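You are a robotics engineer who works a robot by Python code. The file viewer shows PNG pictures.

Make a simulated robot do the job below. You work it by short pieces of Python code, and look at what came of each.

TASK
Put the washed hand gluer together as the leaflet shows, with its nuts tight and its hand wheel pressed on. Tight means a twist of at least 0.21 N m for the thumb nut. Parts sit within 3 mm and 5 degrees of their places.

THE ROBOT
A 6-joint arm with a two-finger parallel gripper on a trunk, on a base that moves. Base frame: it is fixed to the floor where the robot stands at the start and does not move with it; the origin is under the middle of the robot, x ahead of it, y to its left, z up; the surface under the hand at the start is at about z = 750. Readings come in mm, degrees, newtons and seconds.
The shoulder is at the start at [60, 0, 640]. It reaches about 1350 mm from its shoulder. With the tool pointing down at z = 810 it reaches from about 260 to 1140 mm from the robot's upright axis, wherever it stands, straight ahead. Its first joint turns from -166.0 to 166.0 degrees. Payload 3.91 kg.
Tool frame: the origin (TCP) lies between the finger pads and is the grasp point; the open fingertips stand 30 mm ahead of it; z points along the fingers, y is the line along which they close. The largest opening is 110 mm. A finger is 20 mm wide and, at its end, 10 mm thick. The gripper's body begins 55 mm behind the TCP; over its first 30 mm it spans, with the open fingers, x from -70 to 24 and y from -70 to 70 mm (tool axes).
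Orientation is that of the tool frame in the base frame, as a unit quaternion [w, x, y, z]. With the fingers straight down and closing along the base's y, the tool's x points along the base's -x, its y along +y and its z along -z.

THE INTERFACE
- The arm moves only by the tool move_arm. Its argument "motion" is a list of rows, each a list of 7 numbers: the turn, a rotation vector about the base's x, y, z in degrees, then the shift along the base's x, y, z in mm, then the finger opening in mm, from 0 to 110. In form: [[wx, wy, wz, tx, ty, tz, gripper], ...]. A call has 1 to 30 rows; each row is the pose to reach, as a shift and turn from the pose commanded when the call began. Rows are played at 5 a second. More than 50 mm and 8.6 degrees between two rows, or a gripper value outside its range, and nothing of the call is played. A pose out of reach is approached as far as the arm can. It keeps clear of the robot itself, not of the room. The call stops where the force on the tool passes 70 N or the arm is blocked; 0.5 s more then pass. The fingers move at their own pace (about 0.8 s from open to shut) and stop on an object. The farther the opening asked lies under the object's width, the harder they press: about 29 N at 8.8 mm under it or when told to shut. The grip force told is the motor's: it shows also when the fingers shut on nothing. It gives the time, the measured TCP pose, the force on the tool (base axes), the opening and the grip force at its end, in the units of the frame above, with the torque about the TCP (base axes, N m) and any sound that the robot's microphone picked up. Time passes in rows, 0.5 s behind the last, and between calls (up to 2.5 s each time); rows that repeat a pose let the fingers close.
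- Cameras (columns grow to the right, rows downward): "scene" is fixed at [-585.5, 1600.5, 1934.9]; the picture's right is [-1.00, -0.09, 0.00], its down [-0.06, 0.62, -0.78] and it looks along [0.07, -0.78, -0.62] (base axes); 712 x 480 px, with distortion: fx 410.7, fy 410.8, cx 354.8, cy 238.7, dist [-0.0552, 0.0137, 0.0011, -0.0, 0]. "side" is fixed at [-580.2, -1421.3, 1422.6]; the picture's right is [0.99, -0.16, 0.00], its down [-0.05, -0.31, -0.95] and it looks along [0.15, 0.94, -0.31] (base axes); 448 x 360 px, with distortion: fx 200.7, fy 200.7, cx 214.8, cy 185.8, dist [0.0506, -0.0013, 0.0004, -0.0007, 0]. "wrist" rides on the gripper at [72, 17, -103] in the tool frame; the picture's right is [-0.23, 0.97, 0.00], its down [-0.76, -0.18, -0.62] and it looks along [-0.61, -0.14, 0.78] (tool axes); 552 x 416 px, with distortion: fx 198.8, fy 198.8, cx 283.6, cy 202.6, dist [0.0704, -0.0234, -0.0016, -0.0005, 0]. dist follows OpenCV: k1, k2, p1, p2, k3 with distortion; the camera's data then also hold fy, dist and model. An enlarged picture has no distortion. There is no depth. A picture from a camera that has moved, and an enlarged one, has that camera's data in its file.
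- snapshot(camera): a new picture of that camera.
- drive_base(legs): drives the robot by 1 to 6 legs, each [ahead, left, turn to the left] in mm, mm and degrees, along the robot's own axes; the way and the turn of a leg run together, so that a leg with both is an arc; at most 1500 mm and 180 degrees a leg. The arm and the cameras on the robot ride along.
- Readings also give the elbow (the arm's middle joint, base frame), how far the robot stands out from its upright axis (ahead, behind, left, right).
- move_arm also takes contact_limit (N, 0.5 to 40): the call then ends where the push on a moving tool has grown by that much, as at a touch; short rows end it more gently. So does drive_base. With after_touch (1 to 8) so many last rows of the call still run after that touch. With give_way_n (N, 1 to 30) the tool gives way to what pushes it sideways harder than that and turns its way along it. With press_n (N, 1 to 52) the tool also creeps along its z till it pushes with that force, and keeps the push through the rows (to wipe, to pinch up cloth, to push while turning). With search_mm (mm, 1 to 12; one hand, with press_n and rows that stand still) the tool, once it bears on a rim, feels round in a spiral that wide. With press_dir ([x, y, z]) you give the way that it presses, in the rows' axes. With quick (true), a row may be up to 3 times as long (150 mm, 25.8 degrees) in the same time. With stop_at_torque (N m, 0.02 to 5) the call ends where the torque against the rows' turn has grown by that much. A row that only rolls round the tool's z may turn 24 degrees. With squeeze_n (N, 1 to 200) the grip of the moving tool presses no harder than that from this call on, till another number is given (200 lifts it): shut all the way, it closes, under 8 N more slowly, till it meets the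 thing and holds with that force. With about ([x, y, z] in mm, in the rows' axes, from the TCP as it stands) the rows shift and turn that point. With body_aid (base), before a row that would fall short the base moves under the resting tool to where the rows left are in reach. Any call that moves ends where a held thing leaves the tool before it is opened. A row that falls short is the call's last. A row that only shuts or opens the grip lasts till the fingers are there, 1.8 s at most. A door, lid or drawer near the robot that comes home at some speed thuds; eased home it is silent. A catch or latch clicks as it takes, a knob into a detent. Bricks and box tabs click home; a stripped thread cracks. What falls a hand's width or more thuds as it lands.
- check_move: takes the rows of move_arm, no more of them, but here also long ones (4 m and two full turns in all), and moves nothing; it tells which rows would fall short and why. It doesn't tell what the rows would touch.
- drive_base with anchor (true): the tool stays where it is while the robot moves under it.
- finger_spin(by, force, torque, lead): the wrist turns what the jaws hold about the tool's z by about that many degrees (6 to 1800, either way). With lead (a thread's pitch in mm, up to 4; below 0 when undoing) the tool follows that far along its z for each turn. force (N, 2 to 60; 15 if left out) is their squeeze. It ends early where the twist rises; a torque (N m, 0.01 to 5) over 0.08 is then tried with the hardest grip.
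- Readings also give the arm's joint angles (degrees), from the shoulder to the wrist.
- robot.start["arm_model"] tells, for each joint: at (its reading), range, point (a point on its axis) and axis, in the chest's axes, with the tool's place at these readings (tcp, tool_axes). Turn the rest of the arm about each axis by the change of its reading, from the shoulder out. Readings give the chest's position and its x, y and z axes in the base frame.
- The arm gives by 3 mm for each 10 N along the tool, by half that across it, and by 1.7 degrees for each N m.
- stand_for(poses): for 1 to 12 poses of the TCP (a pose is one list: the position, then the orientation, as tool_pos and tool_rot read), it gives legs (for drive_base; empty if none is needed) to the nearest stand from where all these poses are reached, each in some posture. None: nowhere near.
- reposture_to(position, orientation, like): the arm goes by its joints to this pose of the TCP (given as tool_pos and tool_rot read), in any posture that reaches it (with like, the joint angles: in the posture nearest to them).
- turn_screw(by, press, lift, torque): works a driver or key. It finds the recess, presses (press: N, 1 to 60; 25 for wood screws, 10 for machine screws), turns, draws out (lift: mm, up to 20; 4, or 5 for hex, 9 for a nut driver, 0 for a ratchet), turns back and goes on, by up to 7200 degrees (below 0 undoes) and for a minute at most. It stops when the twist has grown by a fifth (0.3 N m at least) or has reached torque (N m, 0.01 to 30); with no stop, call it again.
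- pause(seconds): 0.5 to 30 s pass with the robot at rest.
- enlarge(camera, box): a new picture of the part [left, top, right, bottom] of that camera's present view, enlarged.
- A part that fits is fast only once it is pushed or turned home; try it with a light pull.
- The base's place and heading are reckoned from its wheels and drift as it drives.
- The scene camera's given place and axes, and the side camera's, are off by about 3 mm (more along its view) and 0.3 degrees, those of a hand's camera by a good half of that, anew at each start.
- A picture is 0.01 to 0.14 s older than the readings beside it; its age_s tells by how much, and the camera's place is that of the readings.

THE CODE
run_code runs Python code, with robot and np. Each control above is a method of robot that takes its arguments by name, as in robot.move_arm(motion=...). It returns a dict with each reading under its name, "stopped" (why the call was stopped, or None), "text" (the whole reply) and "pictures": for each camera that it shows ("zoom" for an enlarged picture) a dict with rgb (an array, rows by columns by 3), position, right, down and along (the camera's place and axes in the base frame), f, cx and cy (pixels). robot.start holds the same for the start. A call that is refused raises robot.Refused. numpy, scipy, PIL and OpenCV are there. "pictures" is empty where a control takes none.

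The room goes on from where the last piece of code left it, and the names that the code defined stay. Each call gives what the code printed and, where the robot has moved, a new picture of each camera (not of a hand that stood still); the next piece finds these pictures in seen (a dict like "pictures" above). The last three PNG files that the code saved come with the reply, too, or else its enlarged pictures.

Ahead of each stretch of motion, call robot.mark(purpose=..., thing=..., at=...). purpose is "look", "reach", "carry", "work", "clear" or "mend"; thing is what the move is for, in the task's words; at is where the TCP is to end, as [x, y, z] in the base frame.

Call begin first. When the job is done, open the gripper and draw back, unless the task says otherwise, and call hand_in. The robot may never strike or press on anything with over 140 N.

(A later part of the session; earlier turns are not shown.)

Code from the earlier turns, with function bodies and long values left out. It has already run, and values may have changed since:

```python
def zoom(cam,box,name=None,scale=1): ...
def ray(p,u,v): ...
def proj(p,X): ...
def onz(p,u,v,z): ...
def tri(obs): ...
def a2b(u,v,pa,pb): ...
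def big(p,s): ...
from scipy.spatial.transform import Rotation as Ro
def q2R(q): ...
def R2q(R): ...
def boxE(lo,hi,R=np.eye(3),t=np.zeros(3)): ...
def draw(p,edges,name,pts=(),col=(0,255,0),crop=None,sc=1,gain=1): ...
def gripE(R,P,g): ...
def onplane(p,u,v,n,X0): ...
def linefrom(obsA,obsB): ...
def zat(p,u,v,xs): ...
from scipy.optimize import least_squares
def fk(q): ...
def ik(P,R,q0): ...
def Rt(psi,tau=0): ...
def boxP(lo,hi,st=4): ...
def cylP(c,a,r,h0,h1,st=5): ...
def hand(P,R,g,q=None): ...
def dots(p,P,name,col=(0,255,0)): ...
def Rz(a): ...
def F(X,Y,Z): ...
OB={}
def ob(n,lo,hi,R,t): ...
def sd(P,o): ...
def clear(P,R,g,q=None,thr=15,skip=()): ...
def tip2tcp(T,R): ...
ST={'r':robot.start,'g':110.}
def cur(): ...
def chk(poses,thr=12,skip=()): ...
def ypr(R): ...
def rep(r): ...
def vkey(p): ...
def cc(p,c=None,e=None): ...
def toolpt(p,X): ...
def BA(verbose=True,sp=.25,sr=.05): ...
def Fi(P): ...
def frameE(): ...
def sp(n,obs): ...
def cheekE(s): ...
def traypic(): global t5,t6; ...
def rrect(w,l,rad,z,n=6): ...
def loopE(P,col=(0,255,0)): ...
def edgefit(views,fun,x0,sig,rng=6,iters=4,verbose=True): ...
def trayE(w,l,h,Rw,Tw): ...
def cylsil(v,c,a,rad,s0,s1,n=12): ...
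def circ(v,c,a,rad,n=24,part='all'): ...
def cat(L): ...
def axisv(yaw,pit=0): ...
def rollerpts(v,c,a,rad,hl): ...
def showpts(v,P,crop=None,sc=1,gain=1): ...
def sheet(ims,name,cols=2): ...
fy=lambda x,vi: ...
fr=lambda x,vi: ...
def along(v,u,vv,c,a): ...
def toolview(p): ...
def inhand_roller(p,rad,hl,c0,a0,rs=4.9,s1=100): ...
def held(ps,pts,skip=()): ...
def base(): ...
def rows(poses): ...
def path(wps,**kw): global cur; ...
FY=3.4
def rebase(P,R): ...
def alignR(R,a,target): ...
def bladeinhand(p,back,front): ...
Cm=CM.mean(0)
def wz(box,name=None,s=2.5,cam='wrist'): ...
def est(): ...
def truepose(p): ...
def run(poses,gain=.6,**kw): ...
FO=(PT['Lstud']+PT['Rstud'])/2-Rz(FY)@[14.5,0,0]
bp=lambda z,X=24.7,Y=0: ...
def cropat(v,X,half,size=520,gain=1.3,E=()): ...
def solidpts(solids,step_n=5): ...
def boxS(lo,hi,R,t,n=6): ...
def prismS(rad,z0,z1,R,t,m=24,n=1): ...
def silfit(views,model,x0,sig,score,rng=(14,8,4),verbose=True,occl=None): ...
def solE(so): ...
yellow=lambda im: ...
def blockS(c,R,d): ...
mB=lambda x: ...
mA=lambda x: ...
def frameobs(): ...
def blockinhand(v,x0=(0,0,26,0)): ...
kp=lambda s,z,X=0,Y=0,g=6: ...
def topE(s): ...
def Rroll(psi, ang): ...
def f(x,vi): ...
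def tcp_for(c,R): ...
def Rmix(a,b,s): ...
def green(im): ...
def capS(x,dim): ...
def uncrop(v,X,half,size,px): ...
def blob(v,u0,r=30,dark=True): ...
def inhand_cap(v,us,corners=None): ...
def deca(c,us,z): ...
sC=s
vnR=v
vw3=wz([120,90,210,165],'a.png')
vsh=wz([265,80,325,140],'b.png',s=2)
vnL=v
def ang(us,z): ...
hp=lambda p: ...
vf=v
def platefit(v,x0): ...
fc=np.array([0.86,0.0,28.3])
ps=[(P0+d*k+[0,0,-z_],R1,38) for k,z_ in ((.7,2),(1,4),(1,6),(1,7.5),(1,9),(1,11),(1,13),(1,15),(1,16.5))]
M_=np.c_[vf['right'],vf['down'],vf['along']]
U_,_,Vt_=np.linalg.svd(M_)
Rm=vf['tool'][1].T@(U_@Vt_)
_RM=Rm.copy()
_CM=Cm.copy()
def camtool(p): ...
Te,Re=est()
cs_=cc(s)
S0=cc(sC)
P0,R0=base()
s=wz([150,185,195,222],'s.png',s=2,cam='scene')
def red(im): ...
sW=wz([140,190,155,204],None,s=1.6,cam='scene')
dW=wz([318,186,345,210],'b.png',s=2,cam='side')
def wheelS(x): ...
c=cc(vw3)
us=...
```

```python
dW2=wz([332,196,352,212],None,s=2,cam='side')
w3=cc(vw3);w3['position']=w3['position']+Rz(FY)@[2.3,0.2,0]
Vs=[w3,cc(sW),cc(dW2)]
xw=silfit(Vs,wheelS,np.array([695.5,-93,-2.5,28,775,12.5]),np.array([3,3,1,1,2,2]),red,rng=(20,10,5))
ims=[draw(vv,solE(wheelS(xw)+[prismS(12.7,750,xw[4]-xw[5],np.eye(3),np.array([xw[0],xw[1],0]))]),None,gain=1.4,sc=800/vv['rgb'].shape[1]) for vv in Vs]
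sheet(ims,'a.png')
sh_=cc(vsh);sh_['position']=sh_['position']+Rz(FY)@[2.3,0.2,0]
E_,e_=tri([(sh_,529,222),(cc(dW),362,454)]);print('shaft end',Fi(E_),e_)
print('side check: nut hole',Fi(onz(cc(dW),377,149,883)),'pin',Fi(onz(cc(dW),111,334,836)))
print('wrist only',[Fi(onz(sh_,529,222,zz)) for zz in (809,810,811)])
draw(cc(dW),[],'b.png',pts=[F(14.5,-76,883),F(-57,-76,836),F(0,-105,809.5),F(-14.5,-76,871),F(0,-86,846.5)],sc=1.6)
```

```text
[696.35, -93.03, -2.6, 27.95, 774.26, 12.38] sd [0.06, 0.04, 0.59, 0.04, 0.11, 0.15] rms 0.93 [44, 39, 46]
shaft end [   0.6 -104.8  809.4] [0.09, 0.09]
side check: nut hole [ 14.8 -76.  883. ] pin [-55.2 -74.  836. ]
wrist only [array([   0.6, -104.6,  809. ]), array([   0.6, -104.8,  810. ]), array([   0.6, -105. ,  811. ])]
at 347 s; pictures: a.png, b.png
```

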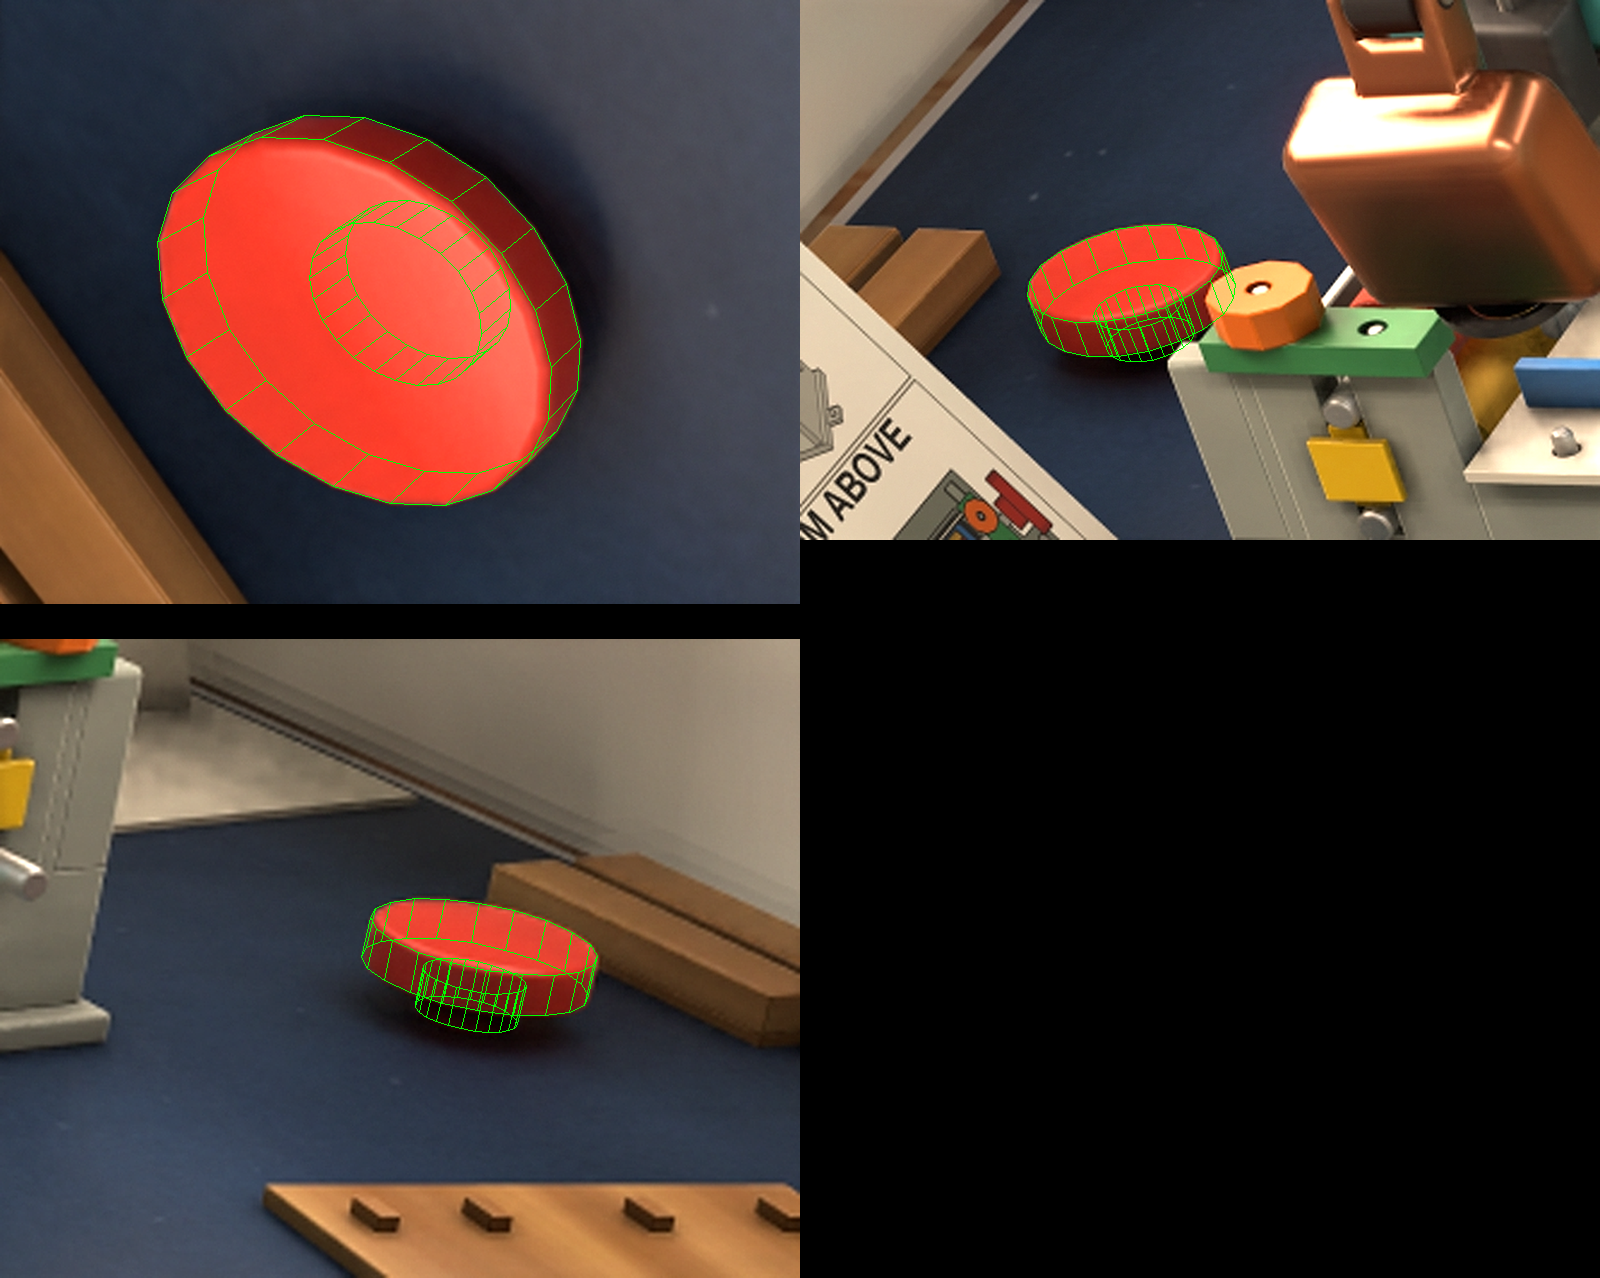

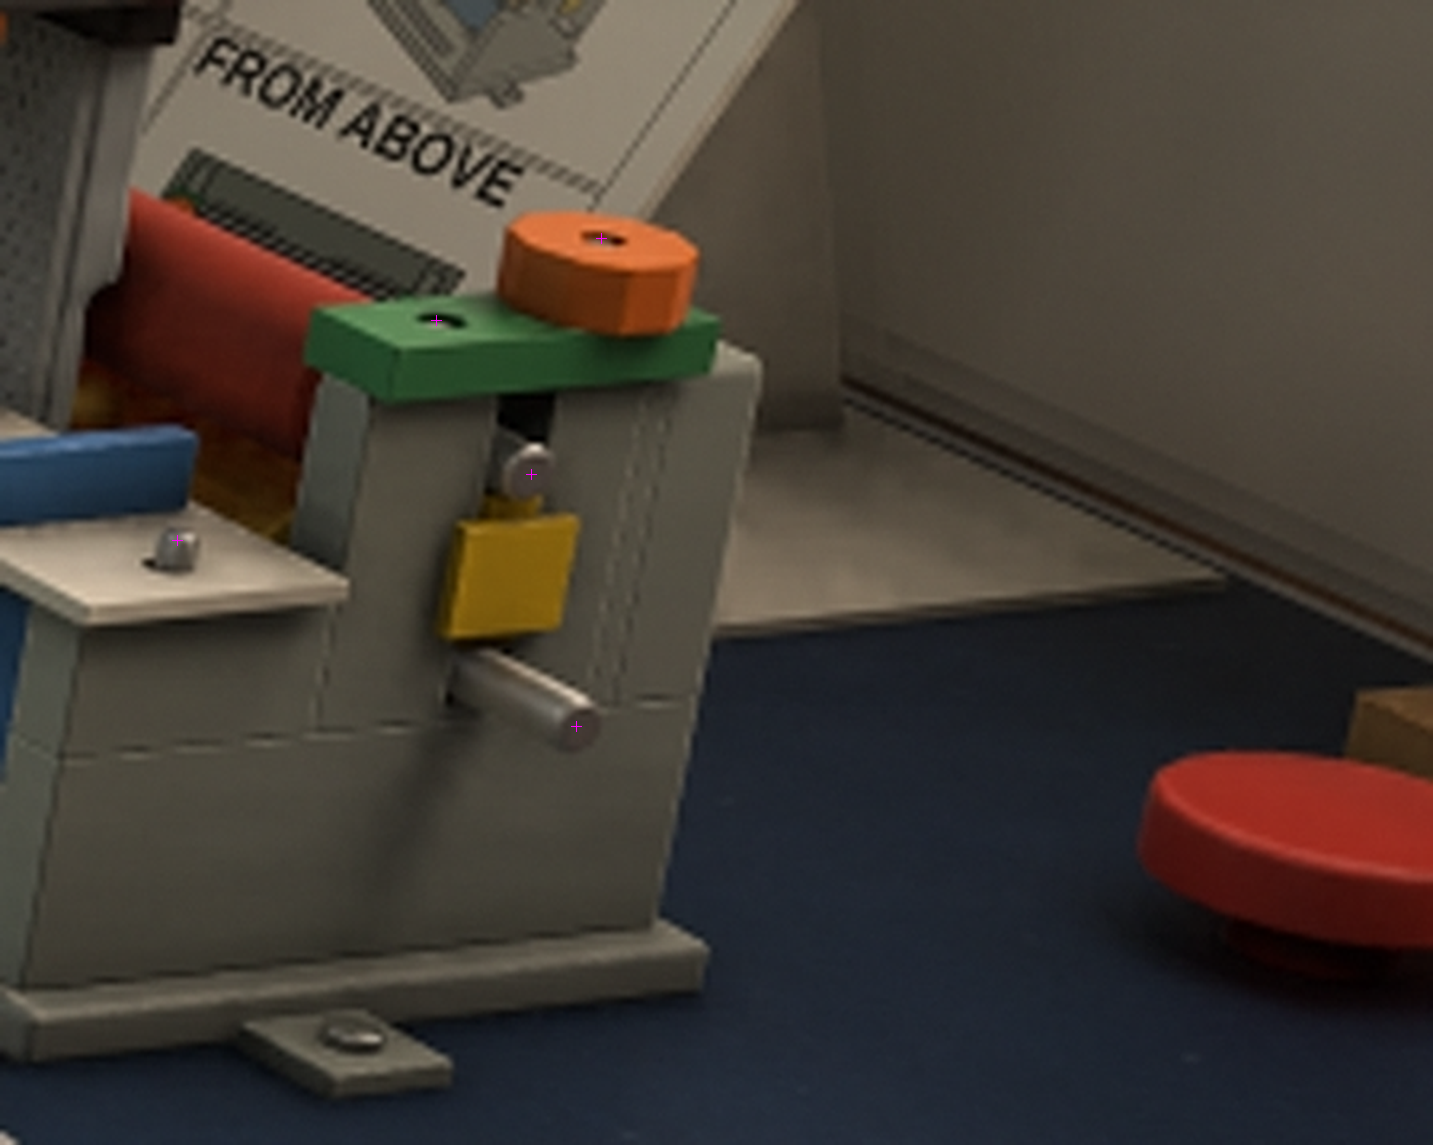

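```python
ob('feedT',[-82,-88,826],[-32,88,831],Rz(FY),FO);ob('fenceL',[-77,50,831],[-37,56,846],Rz(FY),FO);ob('fenceR',[-77,-56,831],[-37,-50,846],Rz(FY),FO)
ob('shaft',[-5,-105,804],[5,-82,815],Rz(FY),FO);ob('blockR',[-11,-86,817],[11,-82,838],Rz(FY),FO);ob('board',[-70,-60,750],[70,60,760],np.eye(3),[606,-262,0])
ob('basepl',[-83,-90,750],[47,90,760],Rz(FY),FO);ob('tab',[-40,-112,750],[-12,-88,758],Rz(FY),FO)
ob('wheel',[-20,-20,750],[20,20,774.5],np.eye(3),[696.35,-93,0])
wc0=np.array([696.35,-93.0,768.1]);gz=np.array([0,0,21.])
Rw=Rt(-86.6,-45);Pw=F(0.5,-111.3,809.4)-Rw@gz
q0=np.array(ST['r']['joint angles'])
for psi in (42.4,60.4,78.4,96.4):
    Rk=Rt(psi,45);Pk=wc0-Rk@gz;q=q0
    for t in np.linspace(0,1,8)[1:]: q=ik(base()[0]*(1-t)+Pk*t,Rmix(base()[1],Rk,t),q)
    print(psi,q,clear(Pk,Rk,72,q,thr=35,skip=('wheel',)))
qq=q
for t in np.linspace(0,1,14)[1:]:
    Rr_=Rt(96.4,45)@Ro.from_euler('z',t*180,degrees=True).as_matrix();qq=ik(Pk*(1-t)+Pw*t,Rr_,qq)
print(qq,ypr(Rr_));qq=ik(Pw,Rw,qq);print('place',qq,clear(Pw,Rw,56,qq,thr=30),clear(Pw,Rw,72,qq,thr=15))
for j in robot.start['arm_model']['joints'] if 'joints' in robot.start['arm_model'] else []: print(j['range'])
```

```text
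42.4 [  21.2    4.8    0.   123.    60.    47.  -104.7] {'body/cheekR': 28.5, 'cam/board': 32.0, 'fing/table': 4.7, 'fing/holder': 25.3}
60.4 [  22.6    9.     0.   117.8   53.7   60.5 -114. ] {'cam/board': 28.9, 'fing/table': 4.7, 'fing/holder': 19.4}
78.4 [  22.5   13.3    0.   112.    46.7   72.5 -122.8] {'cam/board': 28.9, 'fing/table': 4.7, 'fing/holder': 18.0}
96.4 [  21.1   17.3    0.   106.3   39.2   83.1 -131.9] {'cam/board': 33.5, 'fing/table': 4.7, 'fing/holder': 13.7}
[ 29.5   3.3   0.  119.8  35.   87.8  42.8] [-83.6 -45.    0. ]
place [ 30.    2.7   0.  120.5  36.3  86.5  44.5] {'fing/cheekR': 15.9, 'fing/stepR': 15.9, 'fing/blade': 20.9, 'fing/feedT': 18.2, 'fing/shaft': 22.5, 'fing/blockR': 21.5} {}
at 347 s; pictures: none, as the robot has not moved
```

```python
Rk=Rt(60.4,45);Pk=wc0-Rk@gz
P0,R0=base();P1=P0+Rz(FY)@[-1,0,0];ST['g']=55;rebase(P1,R0)
pre=Pk-30*Rk[:,2]+[0,0,22]
wps=[(P1+Rz(FY)@[-2,0,45],R0,55),(F(-15,-75,948),Rmix(R0,Rk,.25),66),(np.array([625,-140,905.]),Rmix(R0,Rk,.75),74),(pre,Rk,74),(Pk,Rk,74)]
chk(path(wps,blend=18,n=90,ease=False)[5:],thr=25,skip=('wheel',))
ps=path(wps,v=40,w=7.5,blend=18);ps.insert(-1,((ps[-2][0]*.3+ps[-1][0]*.7),Rk,74))
print([ (p-P1).round(0).tolist() for p,_,_ in ps[:4]],[(p-Pk).round(0).tolist() for p,_,_ in ps[-5:]],len(ps))
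rebase(P0,R0);print(robot.check_move(motion=rows(ps))['text'][:200])
```

```text
rows 85 q end [  22.6    9.     0.   117.8   53.7   60.5 -114. ] near {'fing/red': (12.9, 0), 'fing/red2': (19.0, 0), 'fing/red3': (17.3, 3), 'fing/feedT': (23.0, 0), 'fing/nutR': (5.0, 46), 'fing/studR': (12.5, 44), 'fing/capR': (17.3, 48), 'fing/table': (4.7, 84), 'fing/holder': (18.5, 84)}
[[-1.0, -0.0, 19.0], [4.0, -9.0, 50.0], [23.0, -36.0, 68.0], [43.0, -63.0, 86.0]] [[-28.0, -23.0, 68.0], [-10.0, -16.0, 37.0], [-3.0, -5.0, 12.0], [-1.0, -2.0, 4.0], [0.0, 0.0, 0.0]] 14
every row is in reach
at 347 s; pictures: scene, wrist, side
```

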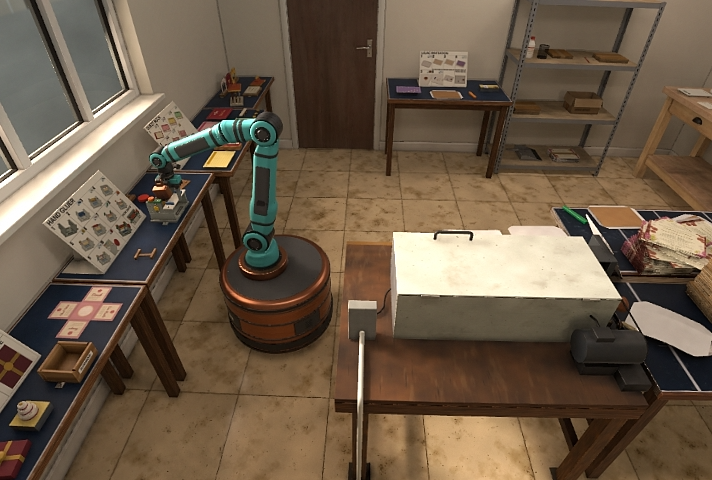

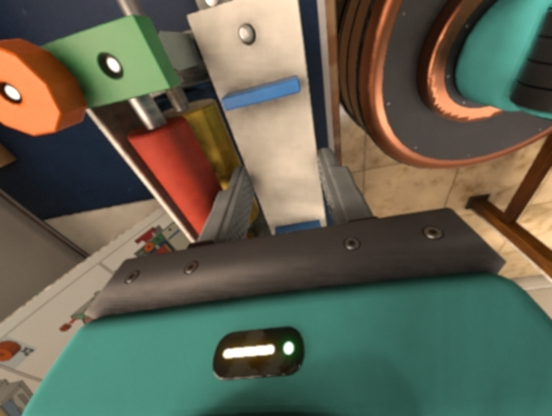

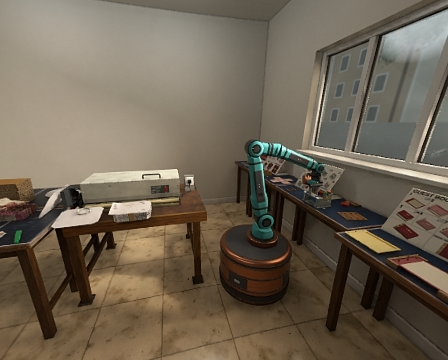

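```python
rebase(P1,R0);ST['g']=55
wps=[(P1+Rz(FY)@[-2,0,52],R0,55),(F(-22,-72,956),Rmix(R0,Rk,.22),64),(np.array([622,-140,925.]),Rmix(R0,Rk,.72),74),(pre,Rk,74),(Pk,Rk,74)]
chk(path(wps,blend=18,n=90,ease=False)[5:],thr=25,skip=('wheel',))
ps=path(wps,v=40,w=7.5,blend=18);ps.insert(-1,((ps[-2][0]*.3+ps[-1][0]*.7),Rk,74))
print([ (p-P1).round(0).tolist() for p,_,_ in ps[:4]],[(p-Pk).round(0).tolist() for p,_,_ in ps[-5:]],len(ps))
# wheel against the fingers on the way in
W=cylP(wc0,np.array([0,0,1.]),28,-6.2,6.2,3)
print(min(np.min(np.linalg.norm(hand(p,r_,g)['fing'][:,None]-W[None,::3],axis=2)) for p,r_,g in path(wps,blend=18,n=90,ease=False)[-14:]))
rebase(P0,R0)
```

```text
rows 85 q end [  22.6    9.     0.   117.8   53.7   60.5 -114. ] near {'fing/red': (12.8, 0), 'fing/red2': (19.1, 0), 'fing/red3': (17.8, 0), 'fing/feedT': (24.6, 0), 'fing/nutR': (19.4, 46), 'fing/table': (4.7, 84), 'fing/holder': (18.5, 84)}
[[-1.0, -0.0, 18.0], [1.0, -4.0, 52.0], [16.0, -28.0, 72.0], [33.0, -55.0, 90.0]] [[-24.0, -22.0, 68.0], [-9.0, -15.0, 36.0], [-3.0, -5.0, 12.0], [-1.0, -1.0, 3.0], [0.0, 0.0, 0.0]] 15
9.020767806993003
at 347 s; pictures: none, as the robot has not moved
```

```python
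robot.mark(purpose="clear",thing="feed table",at=(P1+[0,0,52]).round(1).tolist())
r=run([(P0+Rz(FY)@[-.5,0,0],R0,55)])
robot.mark(purpose="reach",thing="hand wheel",at=Pk.round(1).tolist())
r=run(ps)
v=wz([210,90,360,220],'w.png');d1=wz([328,192,354,214],'d.png',s=2,cam='side');s=wz([140,185,195,222],'s.png',s=1.8,cam='scene')
```

```text
stop: None | tcp [468.  -11.  854.9] tip [468.  -11.  824.9] psi,tau,roll [93.81, -0.08, 0.08] F [-0.6, 0.5, 0.0] T [-0.01, -0.01, 0.0] gap 55.3 gf 0.0
    joints allow a turn about the tool's z of: [260.0, -70.0]
   est [466.3 -10.4 855.4] frame [-59.2   0.4 855.4] [93.87, -0.03, 0.11] err [ 0.5 -0.1 -0. ]
stop: None | tcp [ 690.6 -105.   783.4] tip [701.1 -86.5 762.3] psi,tau,roll [60.21, 45.2, 0.33] F [-0.5, 0.2, 0.7] T [-0.01, 0.0, -0.03] gap 74.2 gf 0.1
    joints allow a turn about the tool's z of: [280.0, -50.0]
   est [ 689.6 -105.6  784.8] frame [ 158.  -107.9  784.8] [60.28, 45.15, 0.2] err [0.6 0.3 1.8]
at 352 s; pictures: scene, wrist, side, w.png, d.png, s.png
```

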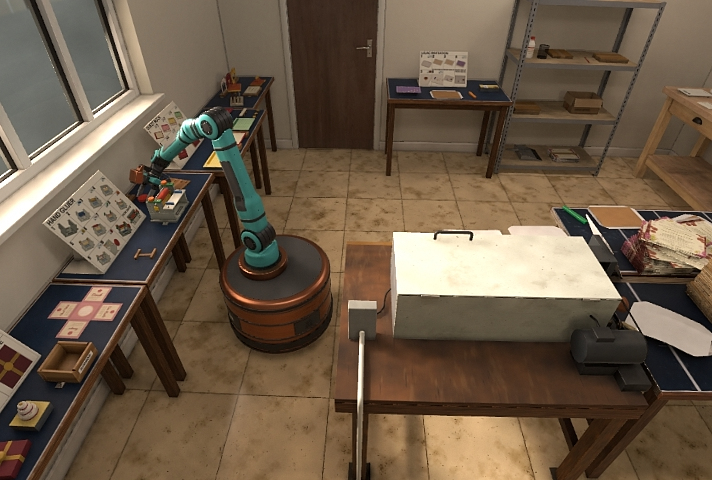

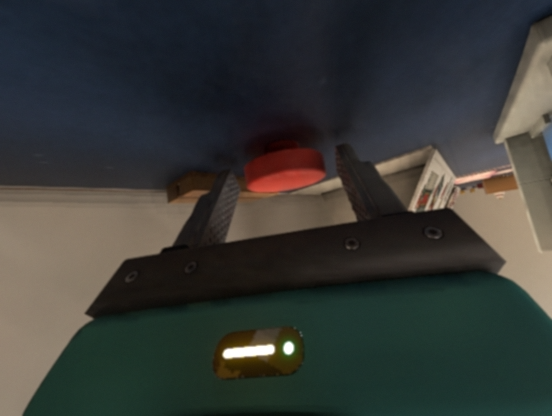

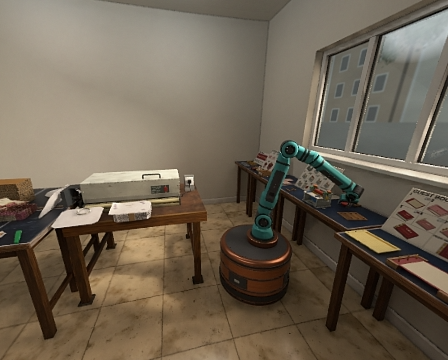

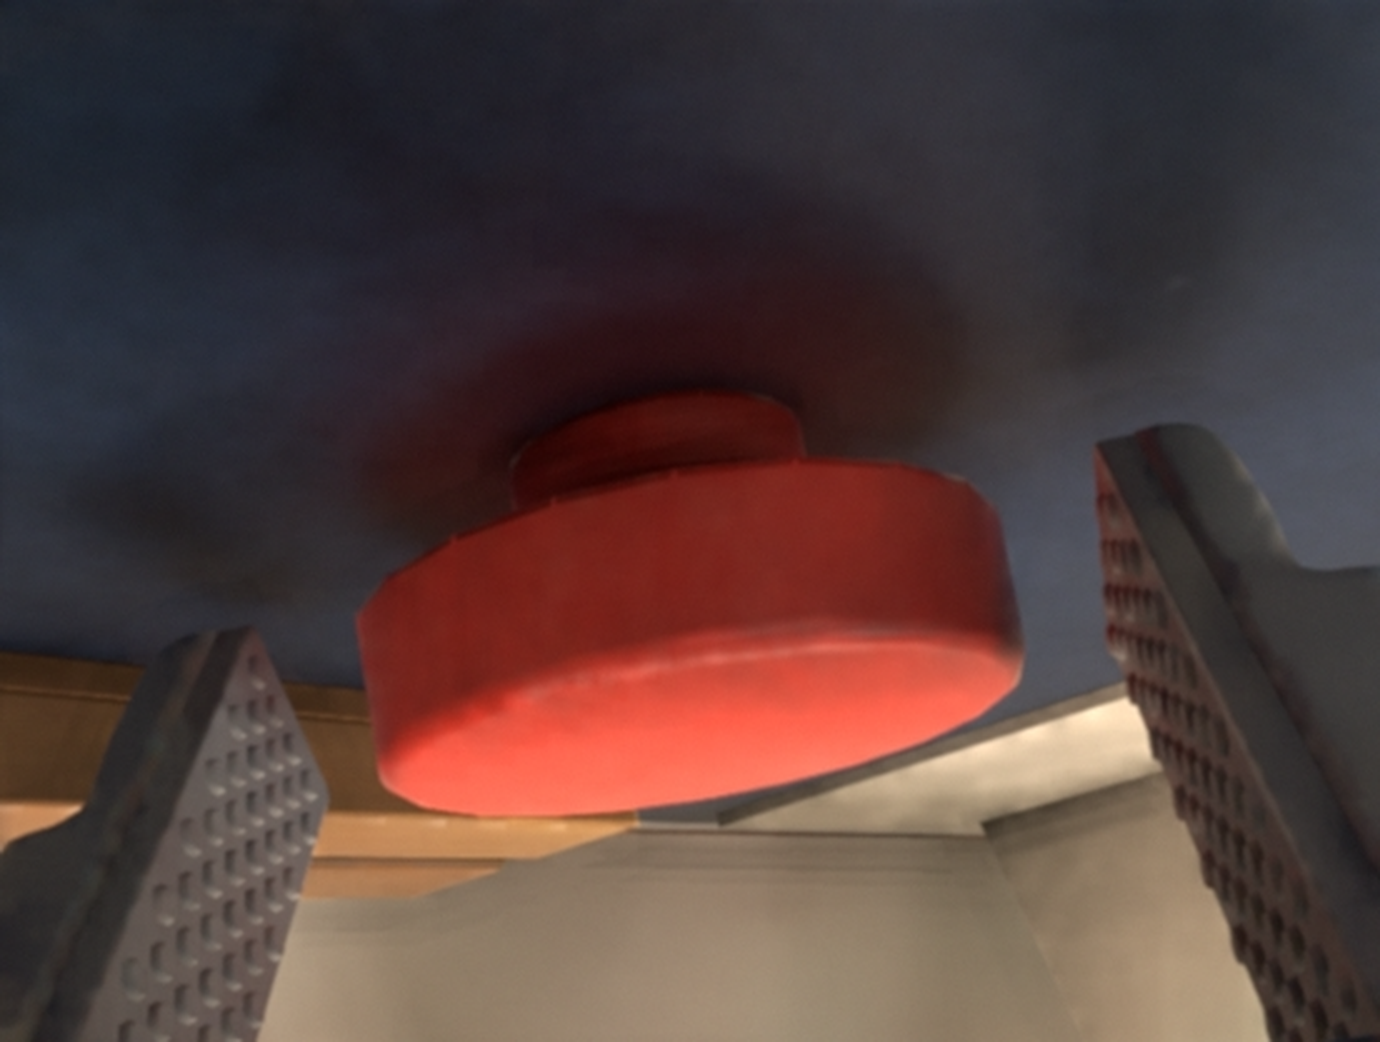

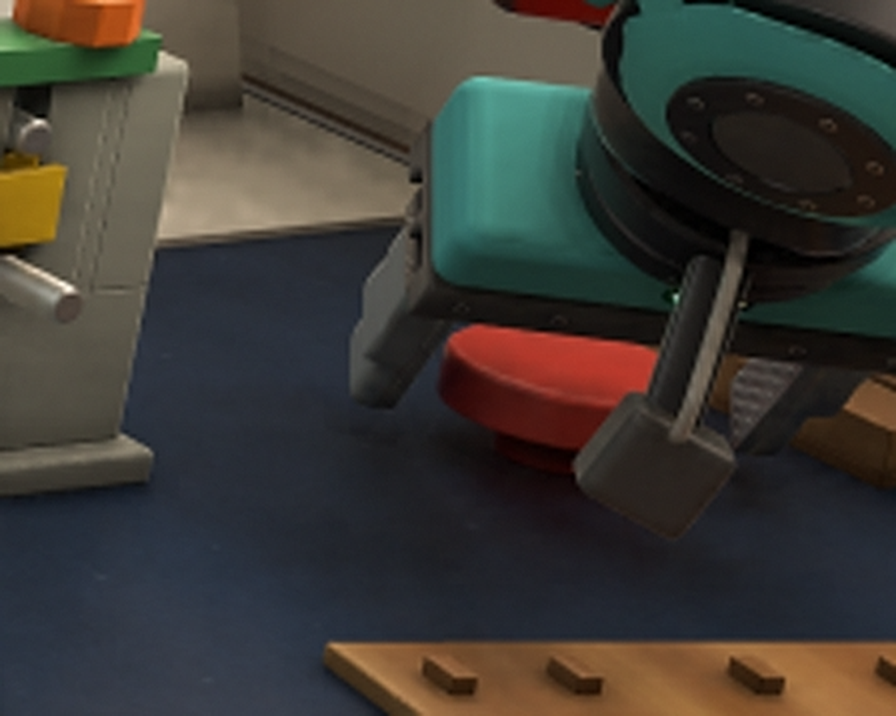

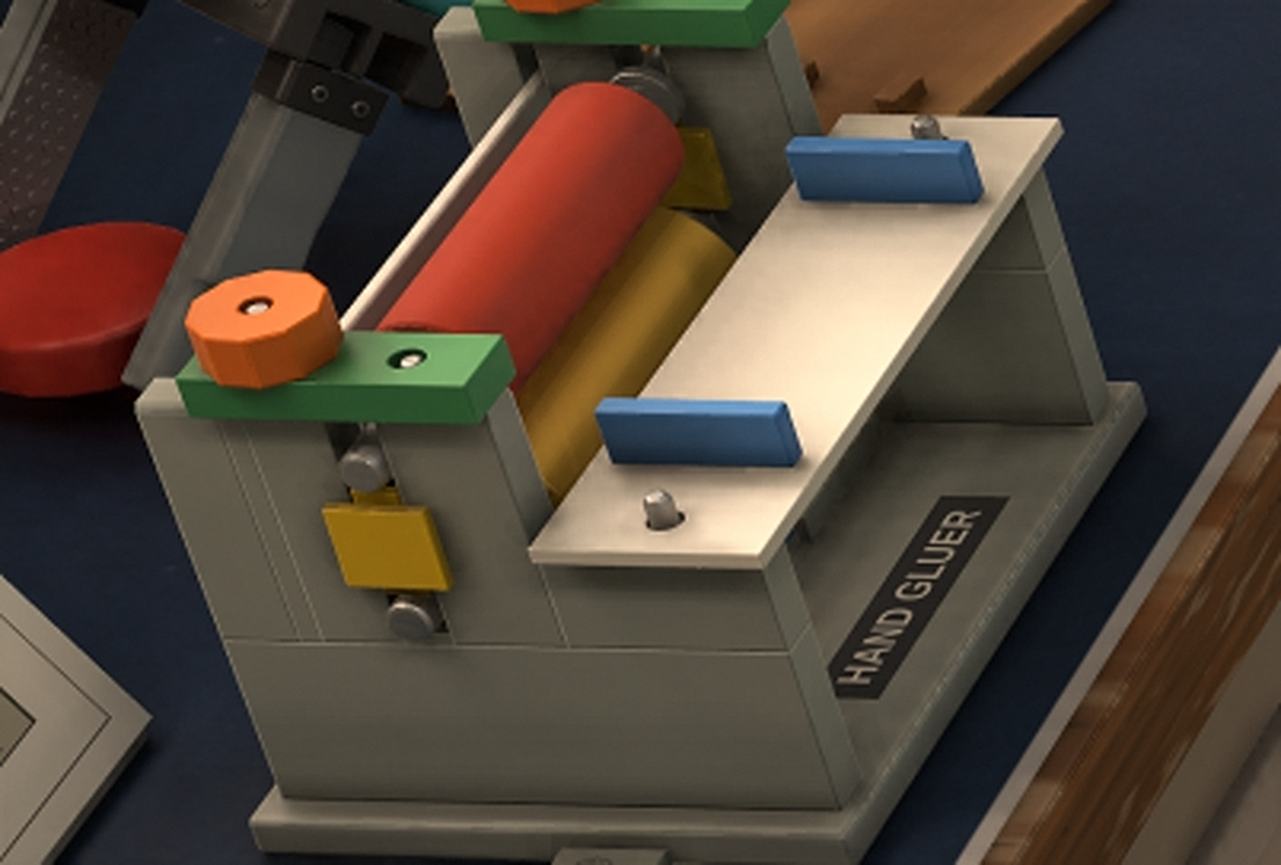

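```python
def wframe(x):
    # z = hub direction; x[3]: tilt about tool y, x[4]: about tool x, x[5]: spin
    return Ro.from_euler('x',x[4],degrees=True).as_matrix()@Ro.from_euler('y',x[3],degrees=True).as_matrix()@Rz(x[5]+9)
def wheelT(x,Rr=np.eye(3),tt=np.zeros(3)):
    Rq_=Rr@wframe(x);t=Rr@x[:3]+tt
    return [prismS(28,-6.1,6.1,Rq_,t,m=20,n=2),prismS(13,6.1,18.1,Rq_,t,m=32,n=1)]
def red2(im): return 120*(im[...,0]-1.15*im[...,1])/(im.sum(-1)+40)
tv=toolview(v);T_,R_=v['tool'];c0=R_.T@(wc0-T_);h0=R_.T@[0,0,-1.];print(c0,np.degrees(np.arctan2(h0[0],h0[2])),np.degrees(np.arcsin(-h0[1])))
xt=silfit([tv],wheelT,np.r_[c0,45.15,-0.1,0],np.array([3,3,3,.3,.3,2]),red2,rng=(24,12,6))
draw(tv,solE(wheelT(xt)),'a.png',gain=1.5,crop=(300,330,1100,880),sc=2)
```

```text
[ 1.8  0.1 22.5] 45.125511079875565 0.13970720970811662
[3.86, 1.63, 16.83, 44.93, 0.28, 1.91] sd [0.28, 0.12, 0.53, 0.2, 0.26, 1.66] rms 2.47 [31]
at 352 s; pictures: a.png
```

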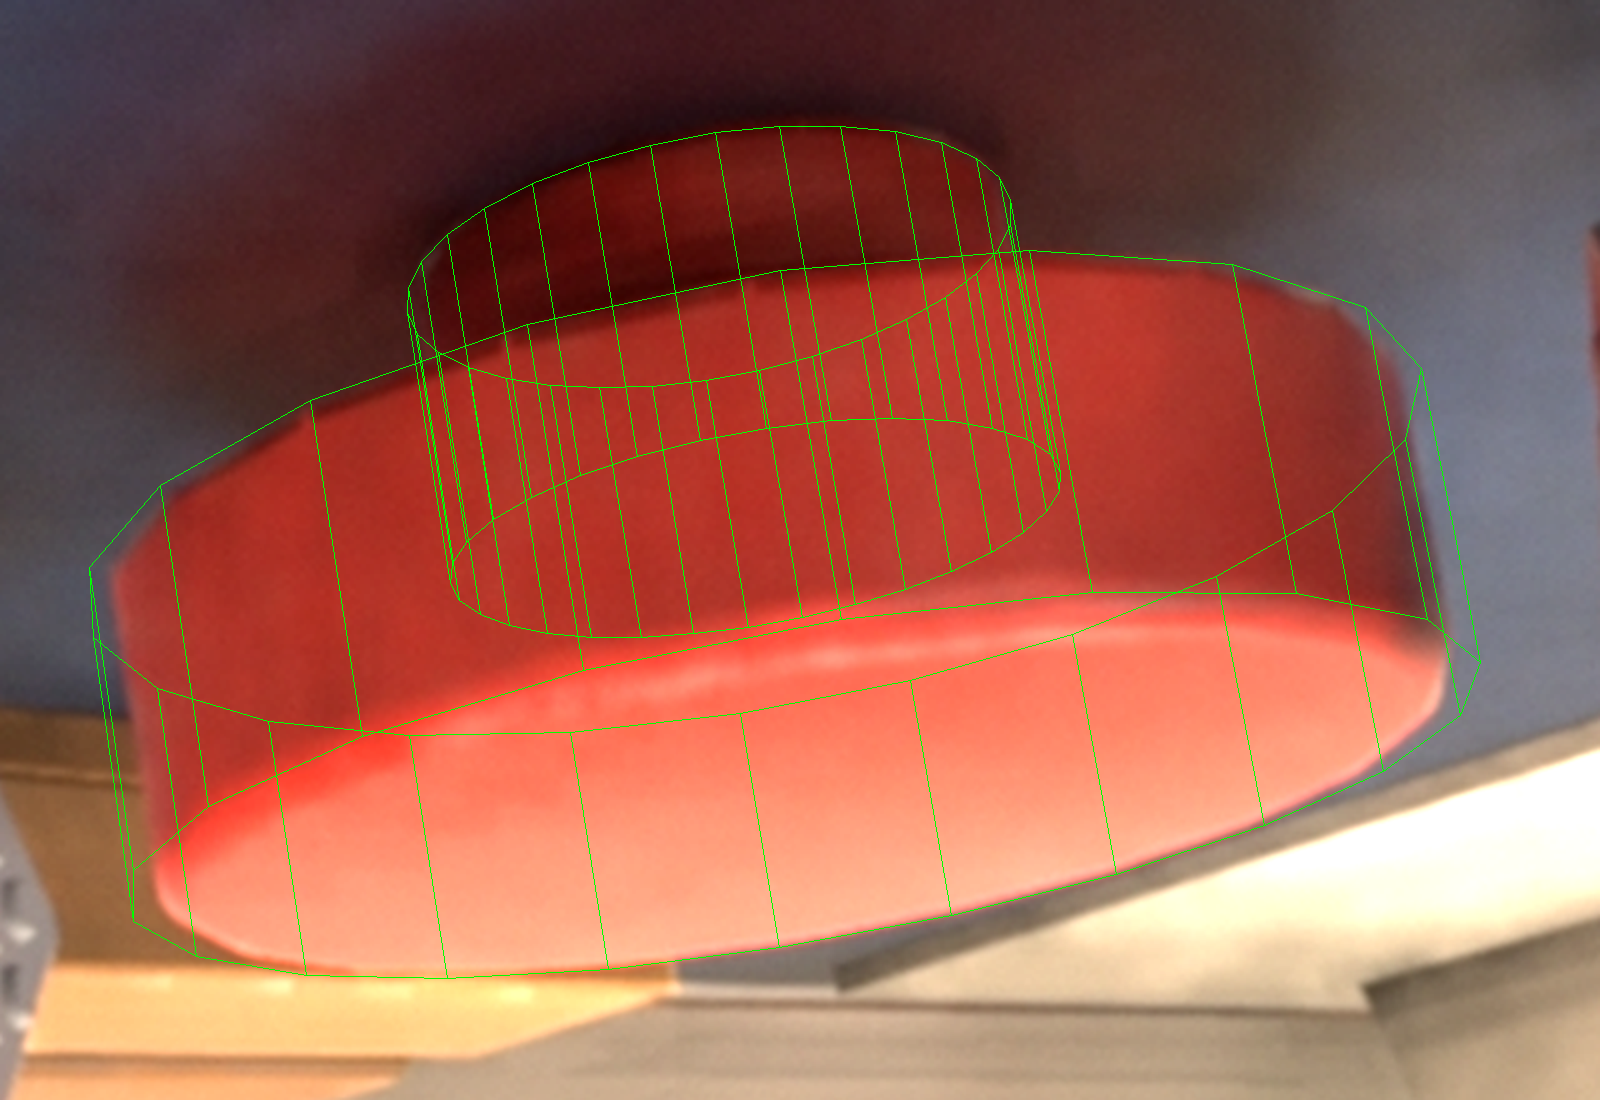

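```python
def wheelfit(tv,U,x0,side=None):
    U=np.array(U,float)
    def ring(x,zz,rad=28,m=20):
        th=np.arange(m)*2*np.pi/m;return np.c_[rad*np.cos(th),rad*np.sin(th),np.full(m,zz)]@wframe(x).T+x[:3]
    idx=[np.linalg.norm(proj(tv,ring(x0,6.1))-u,axis=1).argmin() for u in U[4:5]][0]
    best=None
    for sg in(1,-1):
        ii=(idx+sg*(np.arange(len(U))-4))%20
        f=lambda x:np.r_[((proj(tv,ring(x,6.1))[ii]-U)/2).ravel(),(x-x0)/[4,4,4,.3,.3,3]]
        s_=least_squares(f,x0,loss='soft_l1')
        if best is None or s_.cost<best.cost: best=s_
    print(best.x.round(2).tolist(),'rms',(2*np.sqrt(np.mean(best.fun[:-6]**2))).round(2),'sd',np.sqrt(np.diag(np.linalg.inv(best.jac.T@best.jac))).round(2).tolist());return best.x
xt=wheelfit(tv,[(358,615),(385,580),(455,540),(553,502),(674,474),(795,461),(903,465),(965,479),(998,510)],np.r_[c0,45.15,0.1,0])
draw(tv,solE(wheelT(xt)),'a.png',gain=1.5,crop=(300,330,1100,880),sc=2)
```

```text
[1.69, 1.32, 21.39, 45.4, 0.27, -0.82] rms 1.99 sd [0.21, 0.13, 0.43, 0.33, 0.26, 0.31]
at 352 s; pictures: a.png
```

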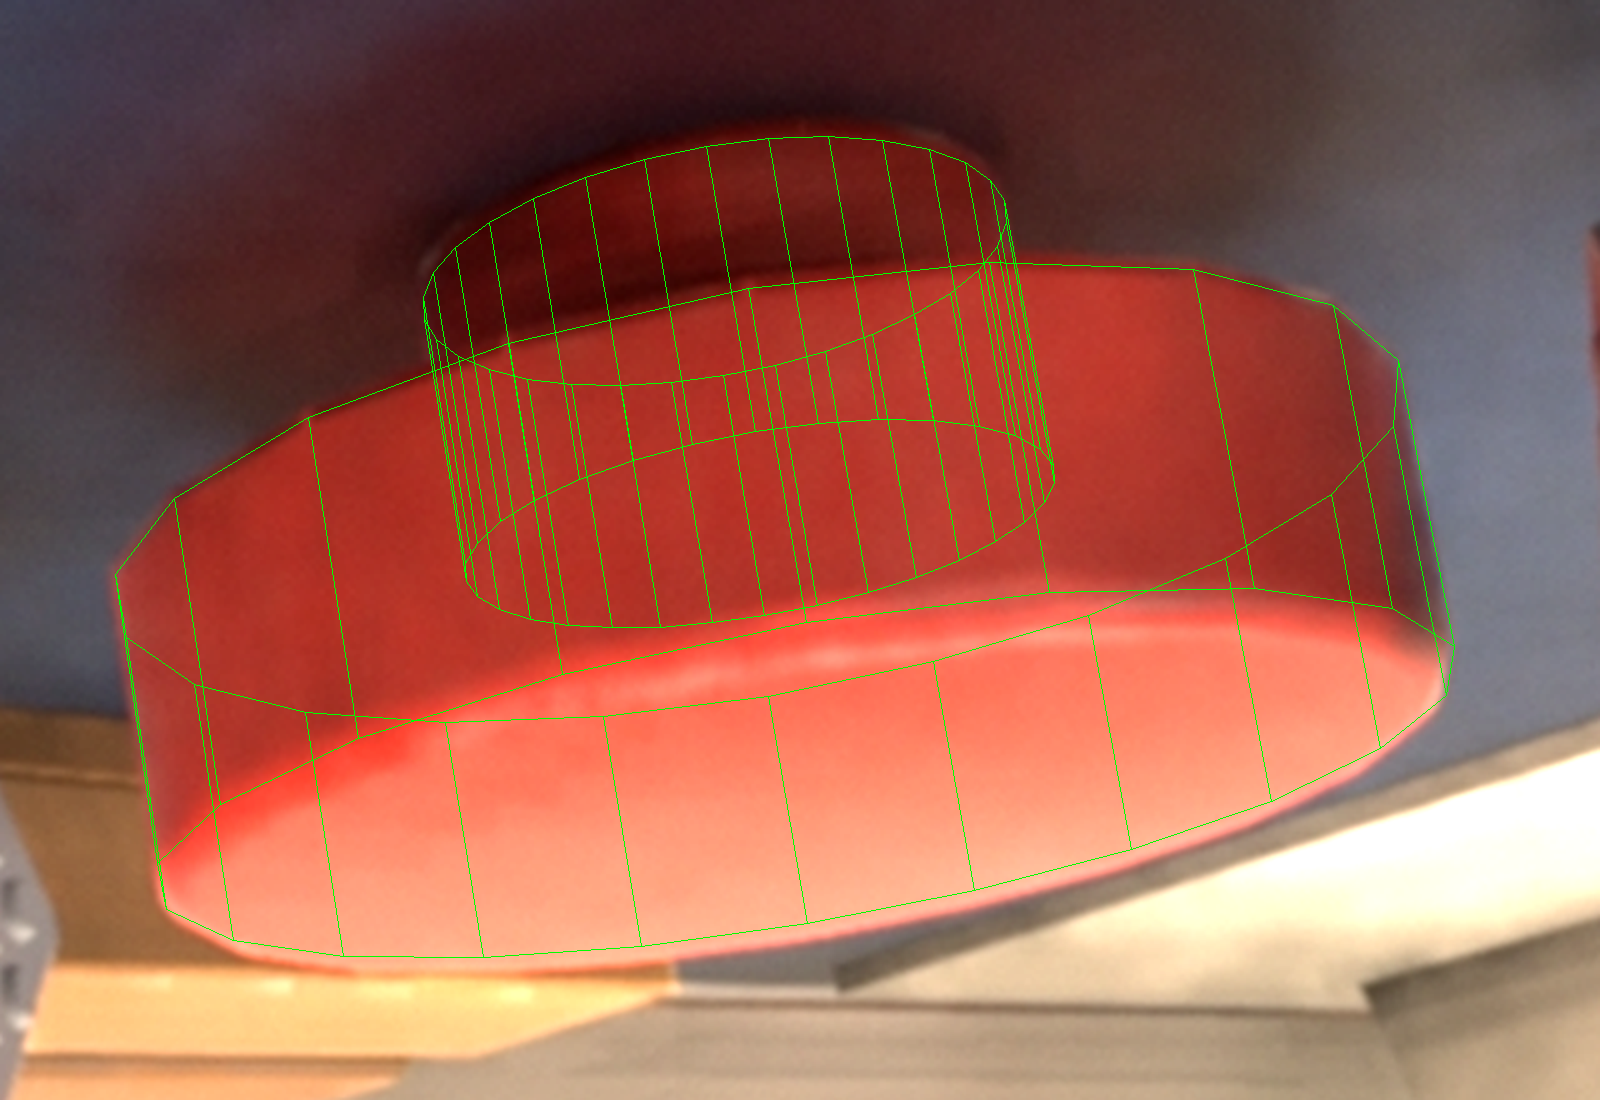

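```python
P0,R0=base();P1=P0+R0@np.array([1.3,1.2,0.2])
r=run([(P1,R0,68),(P1,R0,62),(P1,R0,40),(P1,R0,40)])
v=wz([210,90,360,220],'w.png')
```

```text
stop: None | tcp [ 688.8 -105.   784.3] tip [699.2 -86.4 763.2] psi,tau,roll [60.25, 45.25, 0.42] F [0.7, 0.0, 1.3] T [0.02, -0.05, -0.02] gap 54.0 gf 29.0
    mean force: [-0.26, -0.1, 0.45] / joints allow a turn about the tool's z of: [280.0, -50.0]
   est [ 688.4 -105.9  783.7] frame [ 156.8 -108.1  783.7] [60.29, 45.25, 0.34] err [ 0.5 -0.1  0.7]
at 353 s; pictures: scene, wrist, side, w.png
```

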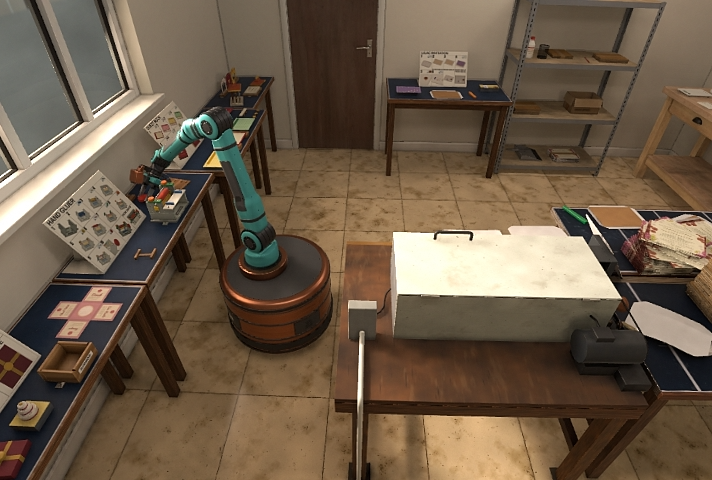

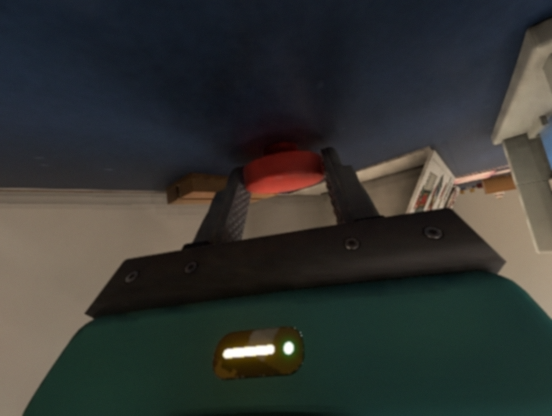

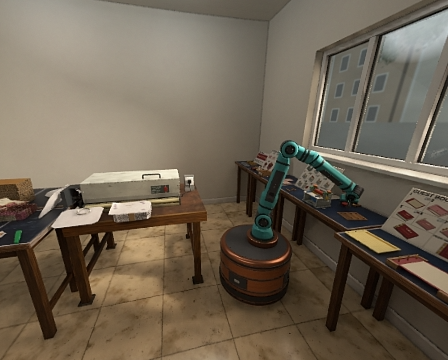

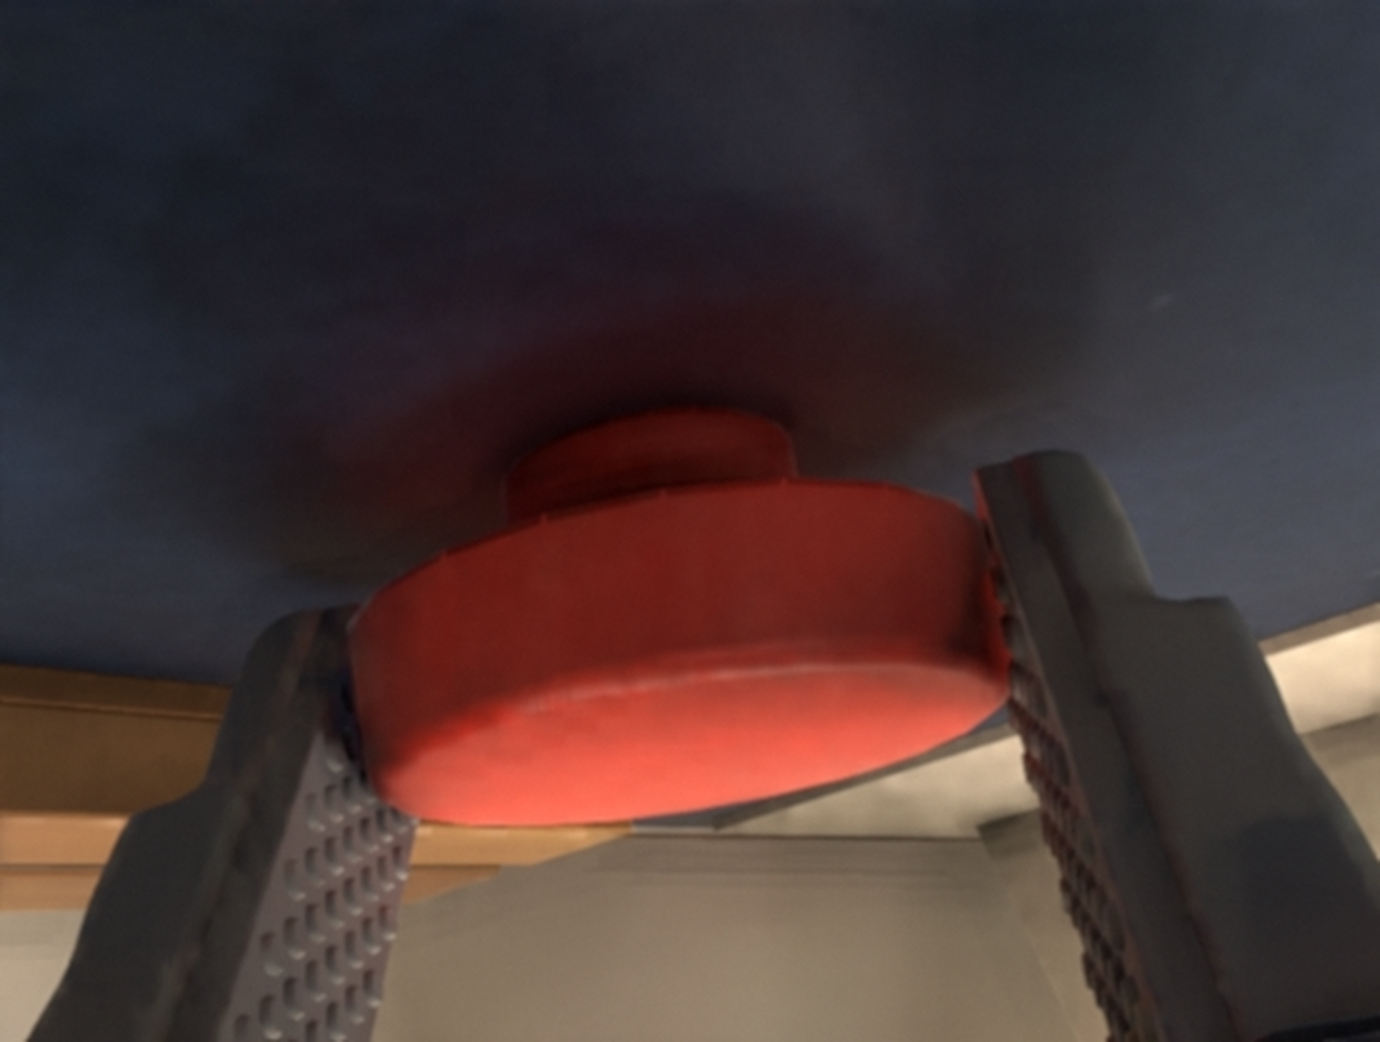

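```python
tv=toolview(v);vwh=v
xt=wheelfit(tv,[(349,630),(377,594),(443,555),(543,518),(663,491),(785,479),(890,484),(955,499)],np.r_[0.3,0,21.3,45.25,0.3,0])
T_,R_=v['tool'];h0=R_.T@[0,0,-1.];print('axis by gravity',np.degrees(np.arctan2(h0[0],h0[2])),np.degrees(np.arcsin(-h0[1])),'centre by pose',R_.T@(wc0-T_))
xt[3]=45.25;xt[4]=0.25
hT=wframe(xt)[:,2];cT=xt[:3].copy();hubT=cT+18.6*hT
Rw=alignR(Rt(-86.6,-45),hT,Rz(FY)@[0,1,0]);print(ypr(Rw))
OB.pop('wheel',None)
pts=np.vstack([cylP(cT,hT,28,-7,6.1,3),cylP(cT,hT,13,6,18.6,3)])
P0,R0=base();hov=F(0.4,-112.5,809.5)-Rw@hubT
wps=[(P0+[0,0,30],R0,40),(np.array([640,-160,848.]),Rmix(R0,Rw,.45),40),(hov+Rz(FY)@[12,-26,8],Rmix(R0,Rw,.93),40),(hov+Rz(FY)@[0,-14,0],Rw,40),(hov,Rw,40)]
dense=path(wps,blend=14,n=90,ease=False);chk([(a,b,55) for a,b,c in dense[2:]],thr=30);held(dense[2:-4],pts)
ps=path(wps,v=36,w=8.2,blend=14);print(len(ps),robot.check_move(motion=rows(ps))['text'][:200])
```

```text
[0.87, 0.3, 20.67, 45.3, 0.12, -0.53] rms 1.23 sd [0.23, 0.19, 0.49, 0.28, 0.27, 0.37]
axis by gravity 45.248771222286294 0.30007896410419754 centre by pose [-0.  -0.5 21.8]
[-86.8 -44.7   0. ]
rows 88 q end [ 31.6   3.6   0.  119.4  35.3  87.1  43.5] near {'fing/shaft': (25.8, 87)}
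held near {}
22 every row is in reach
at 353 s; pictures: scene, wrist, side
```

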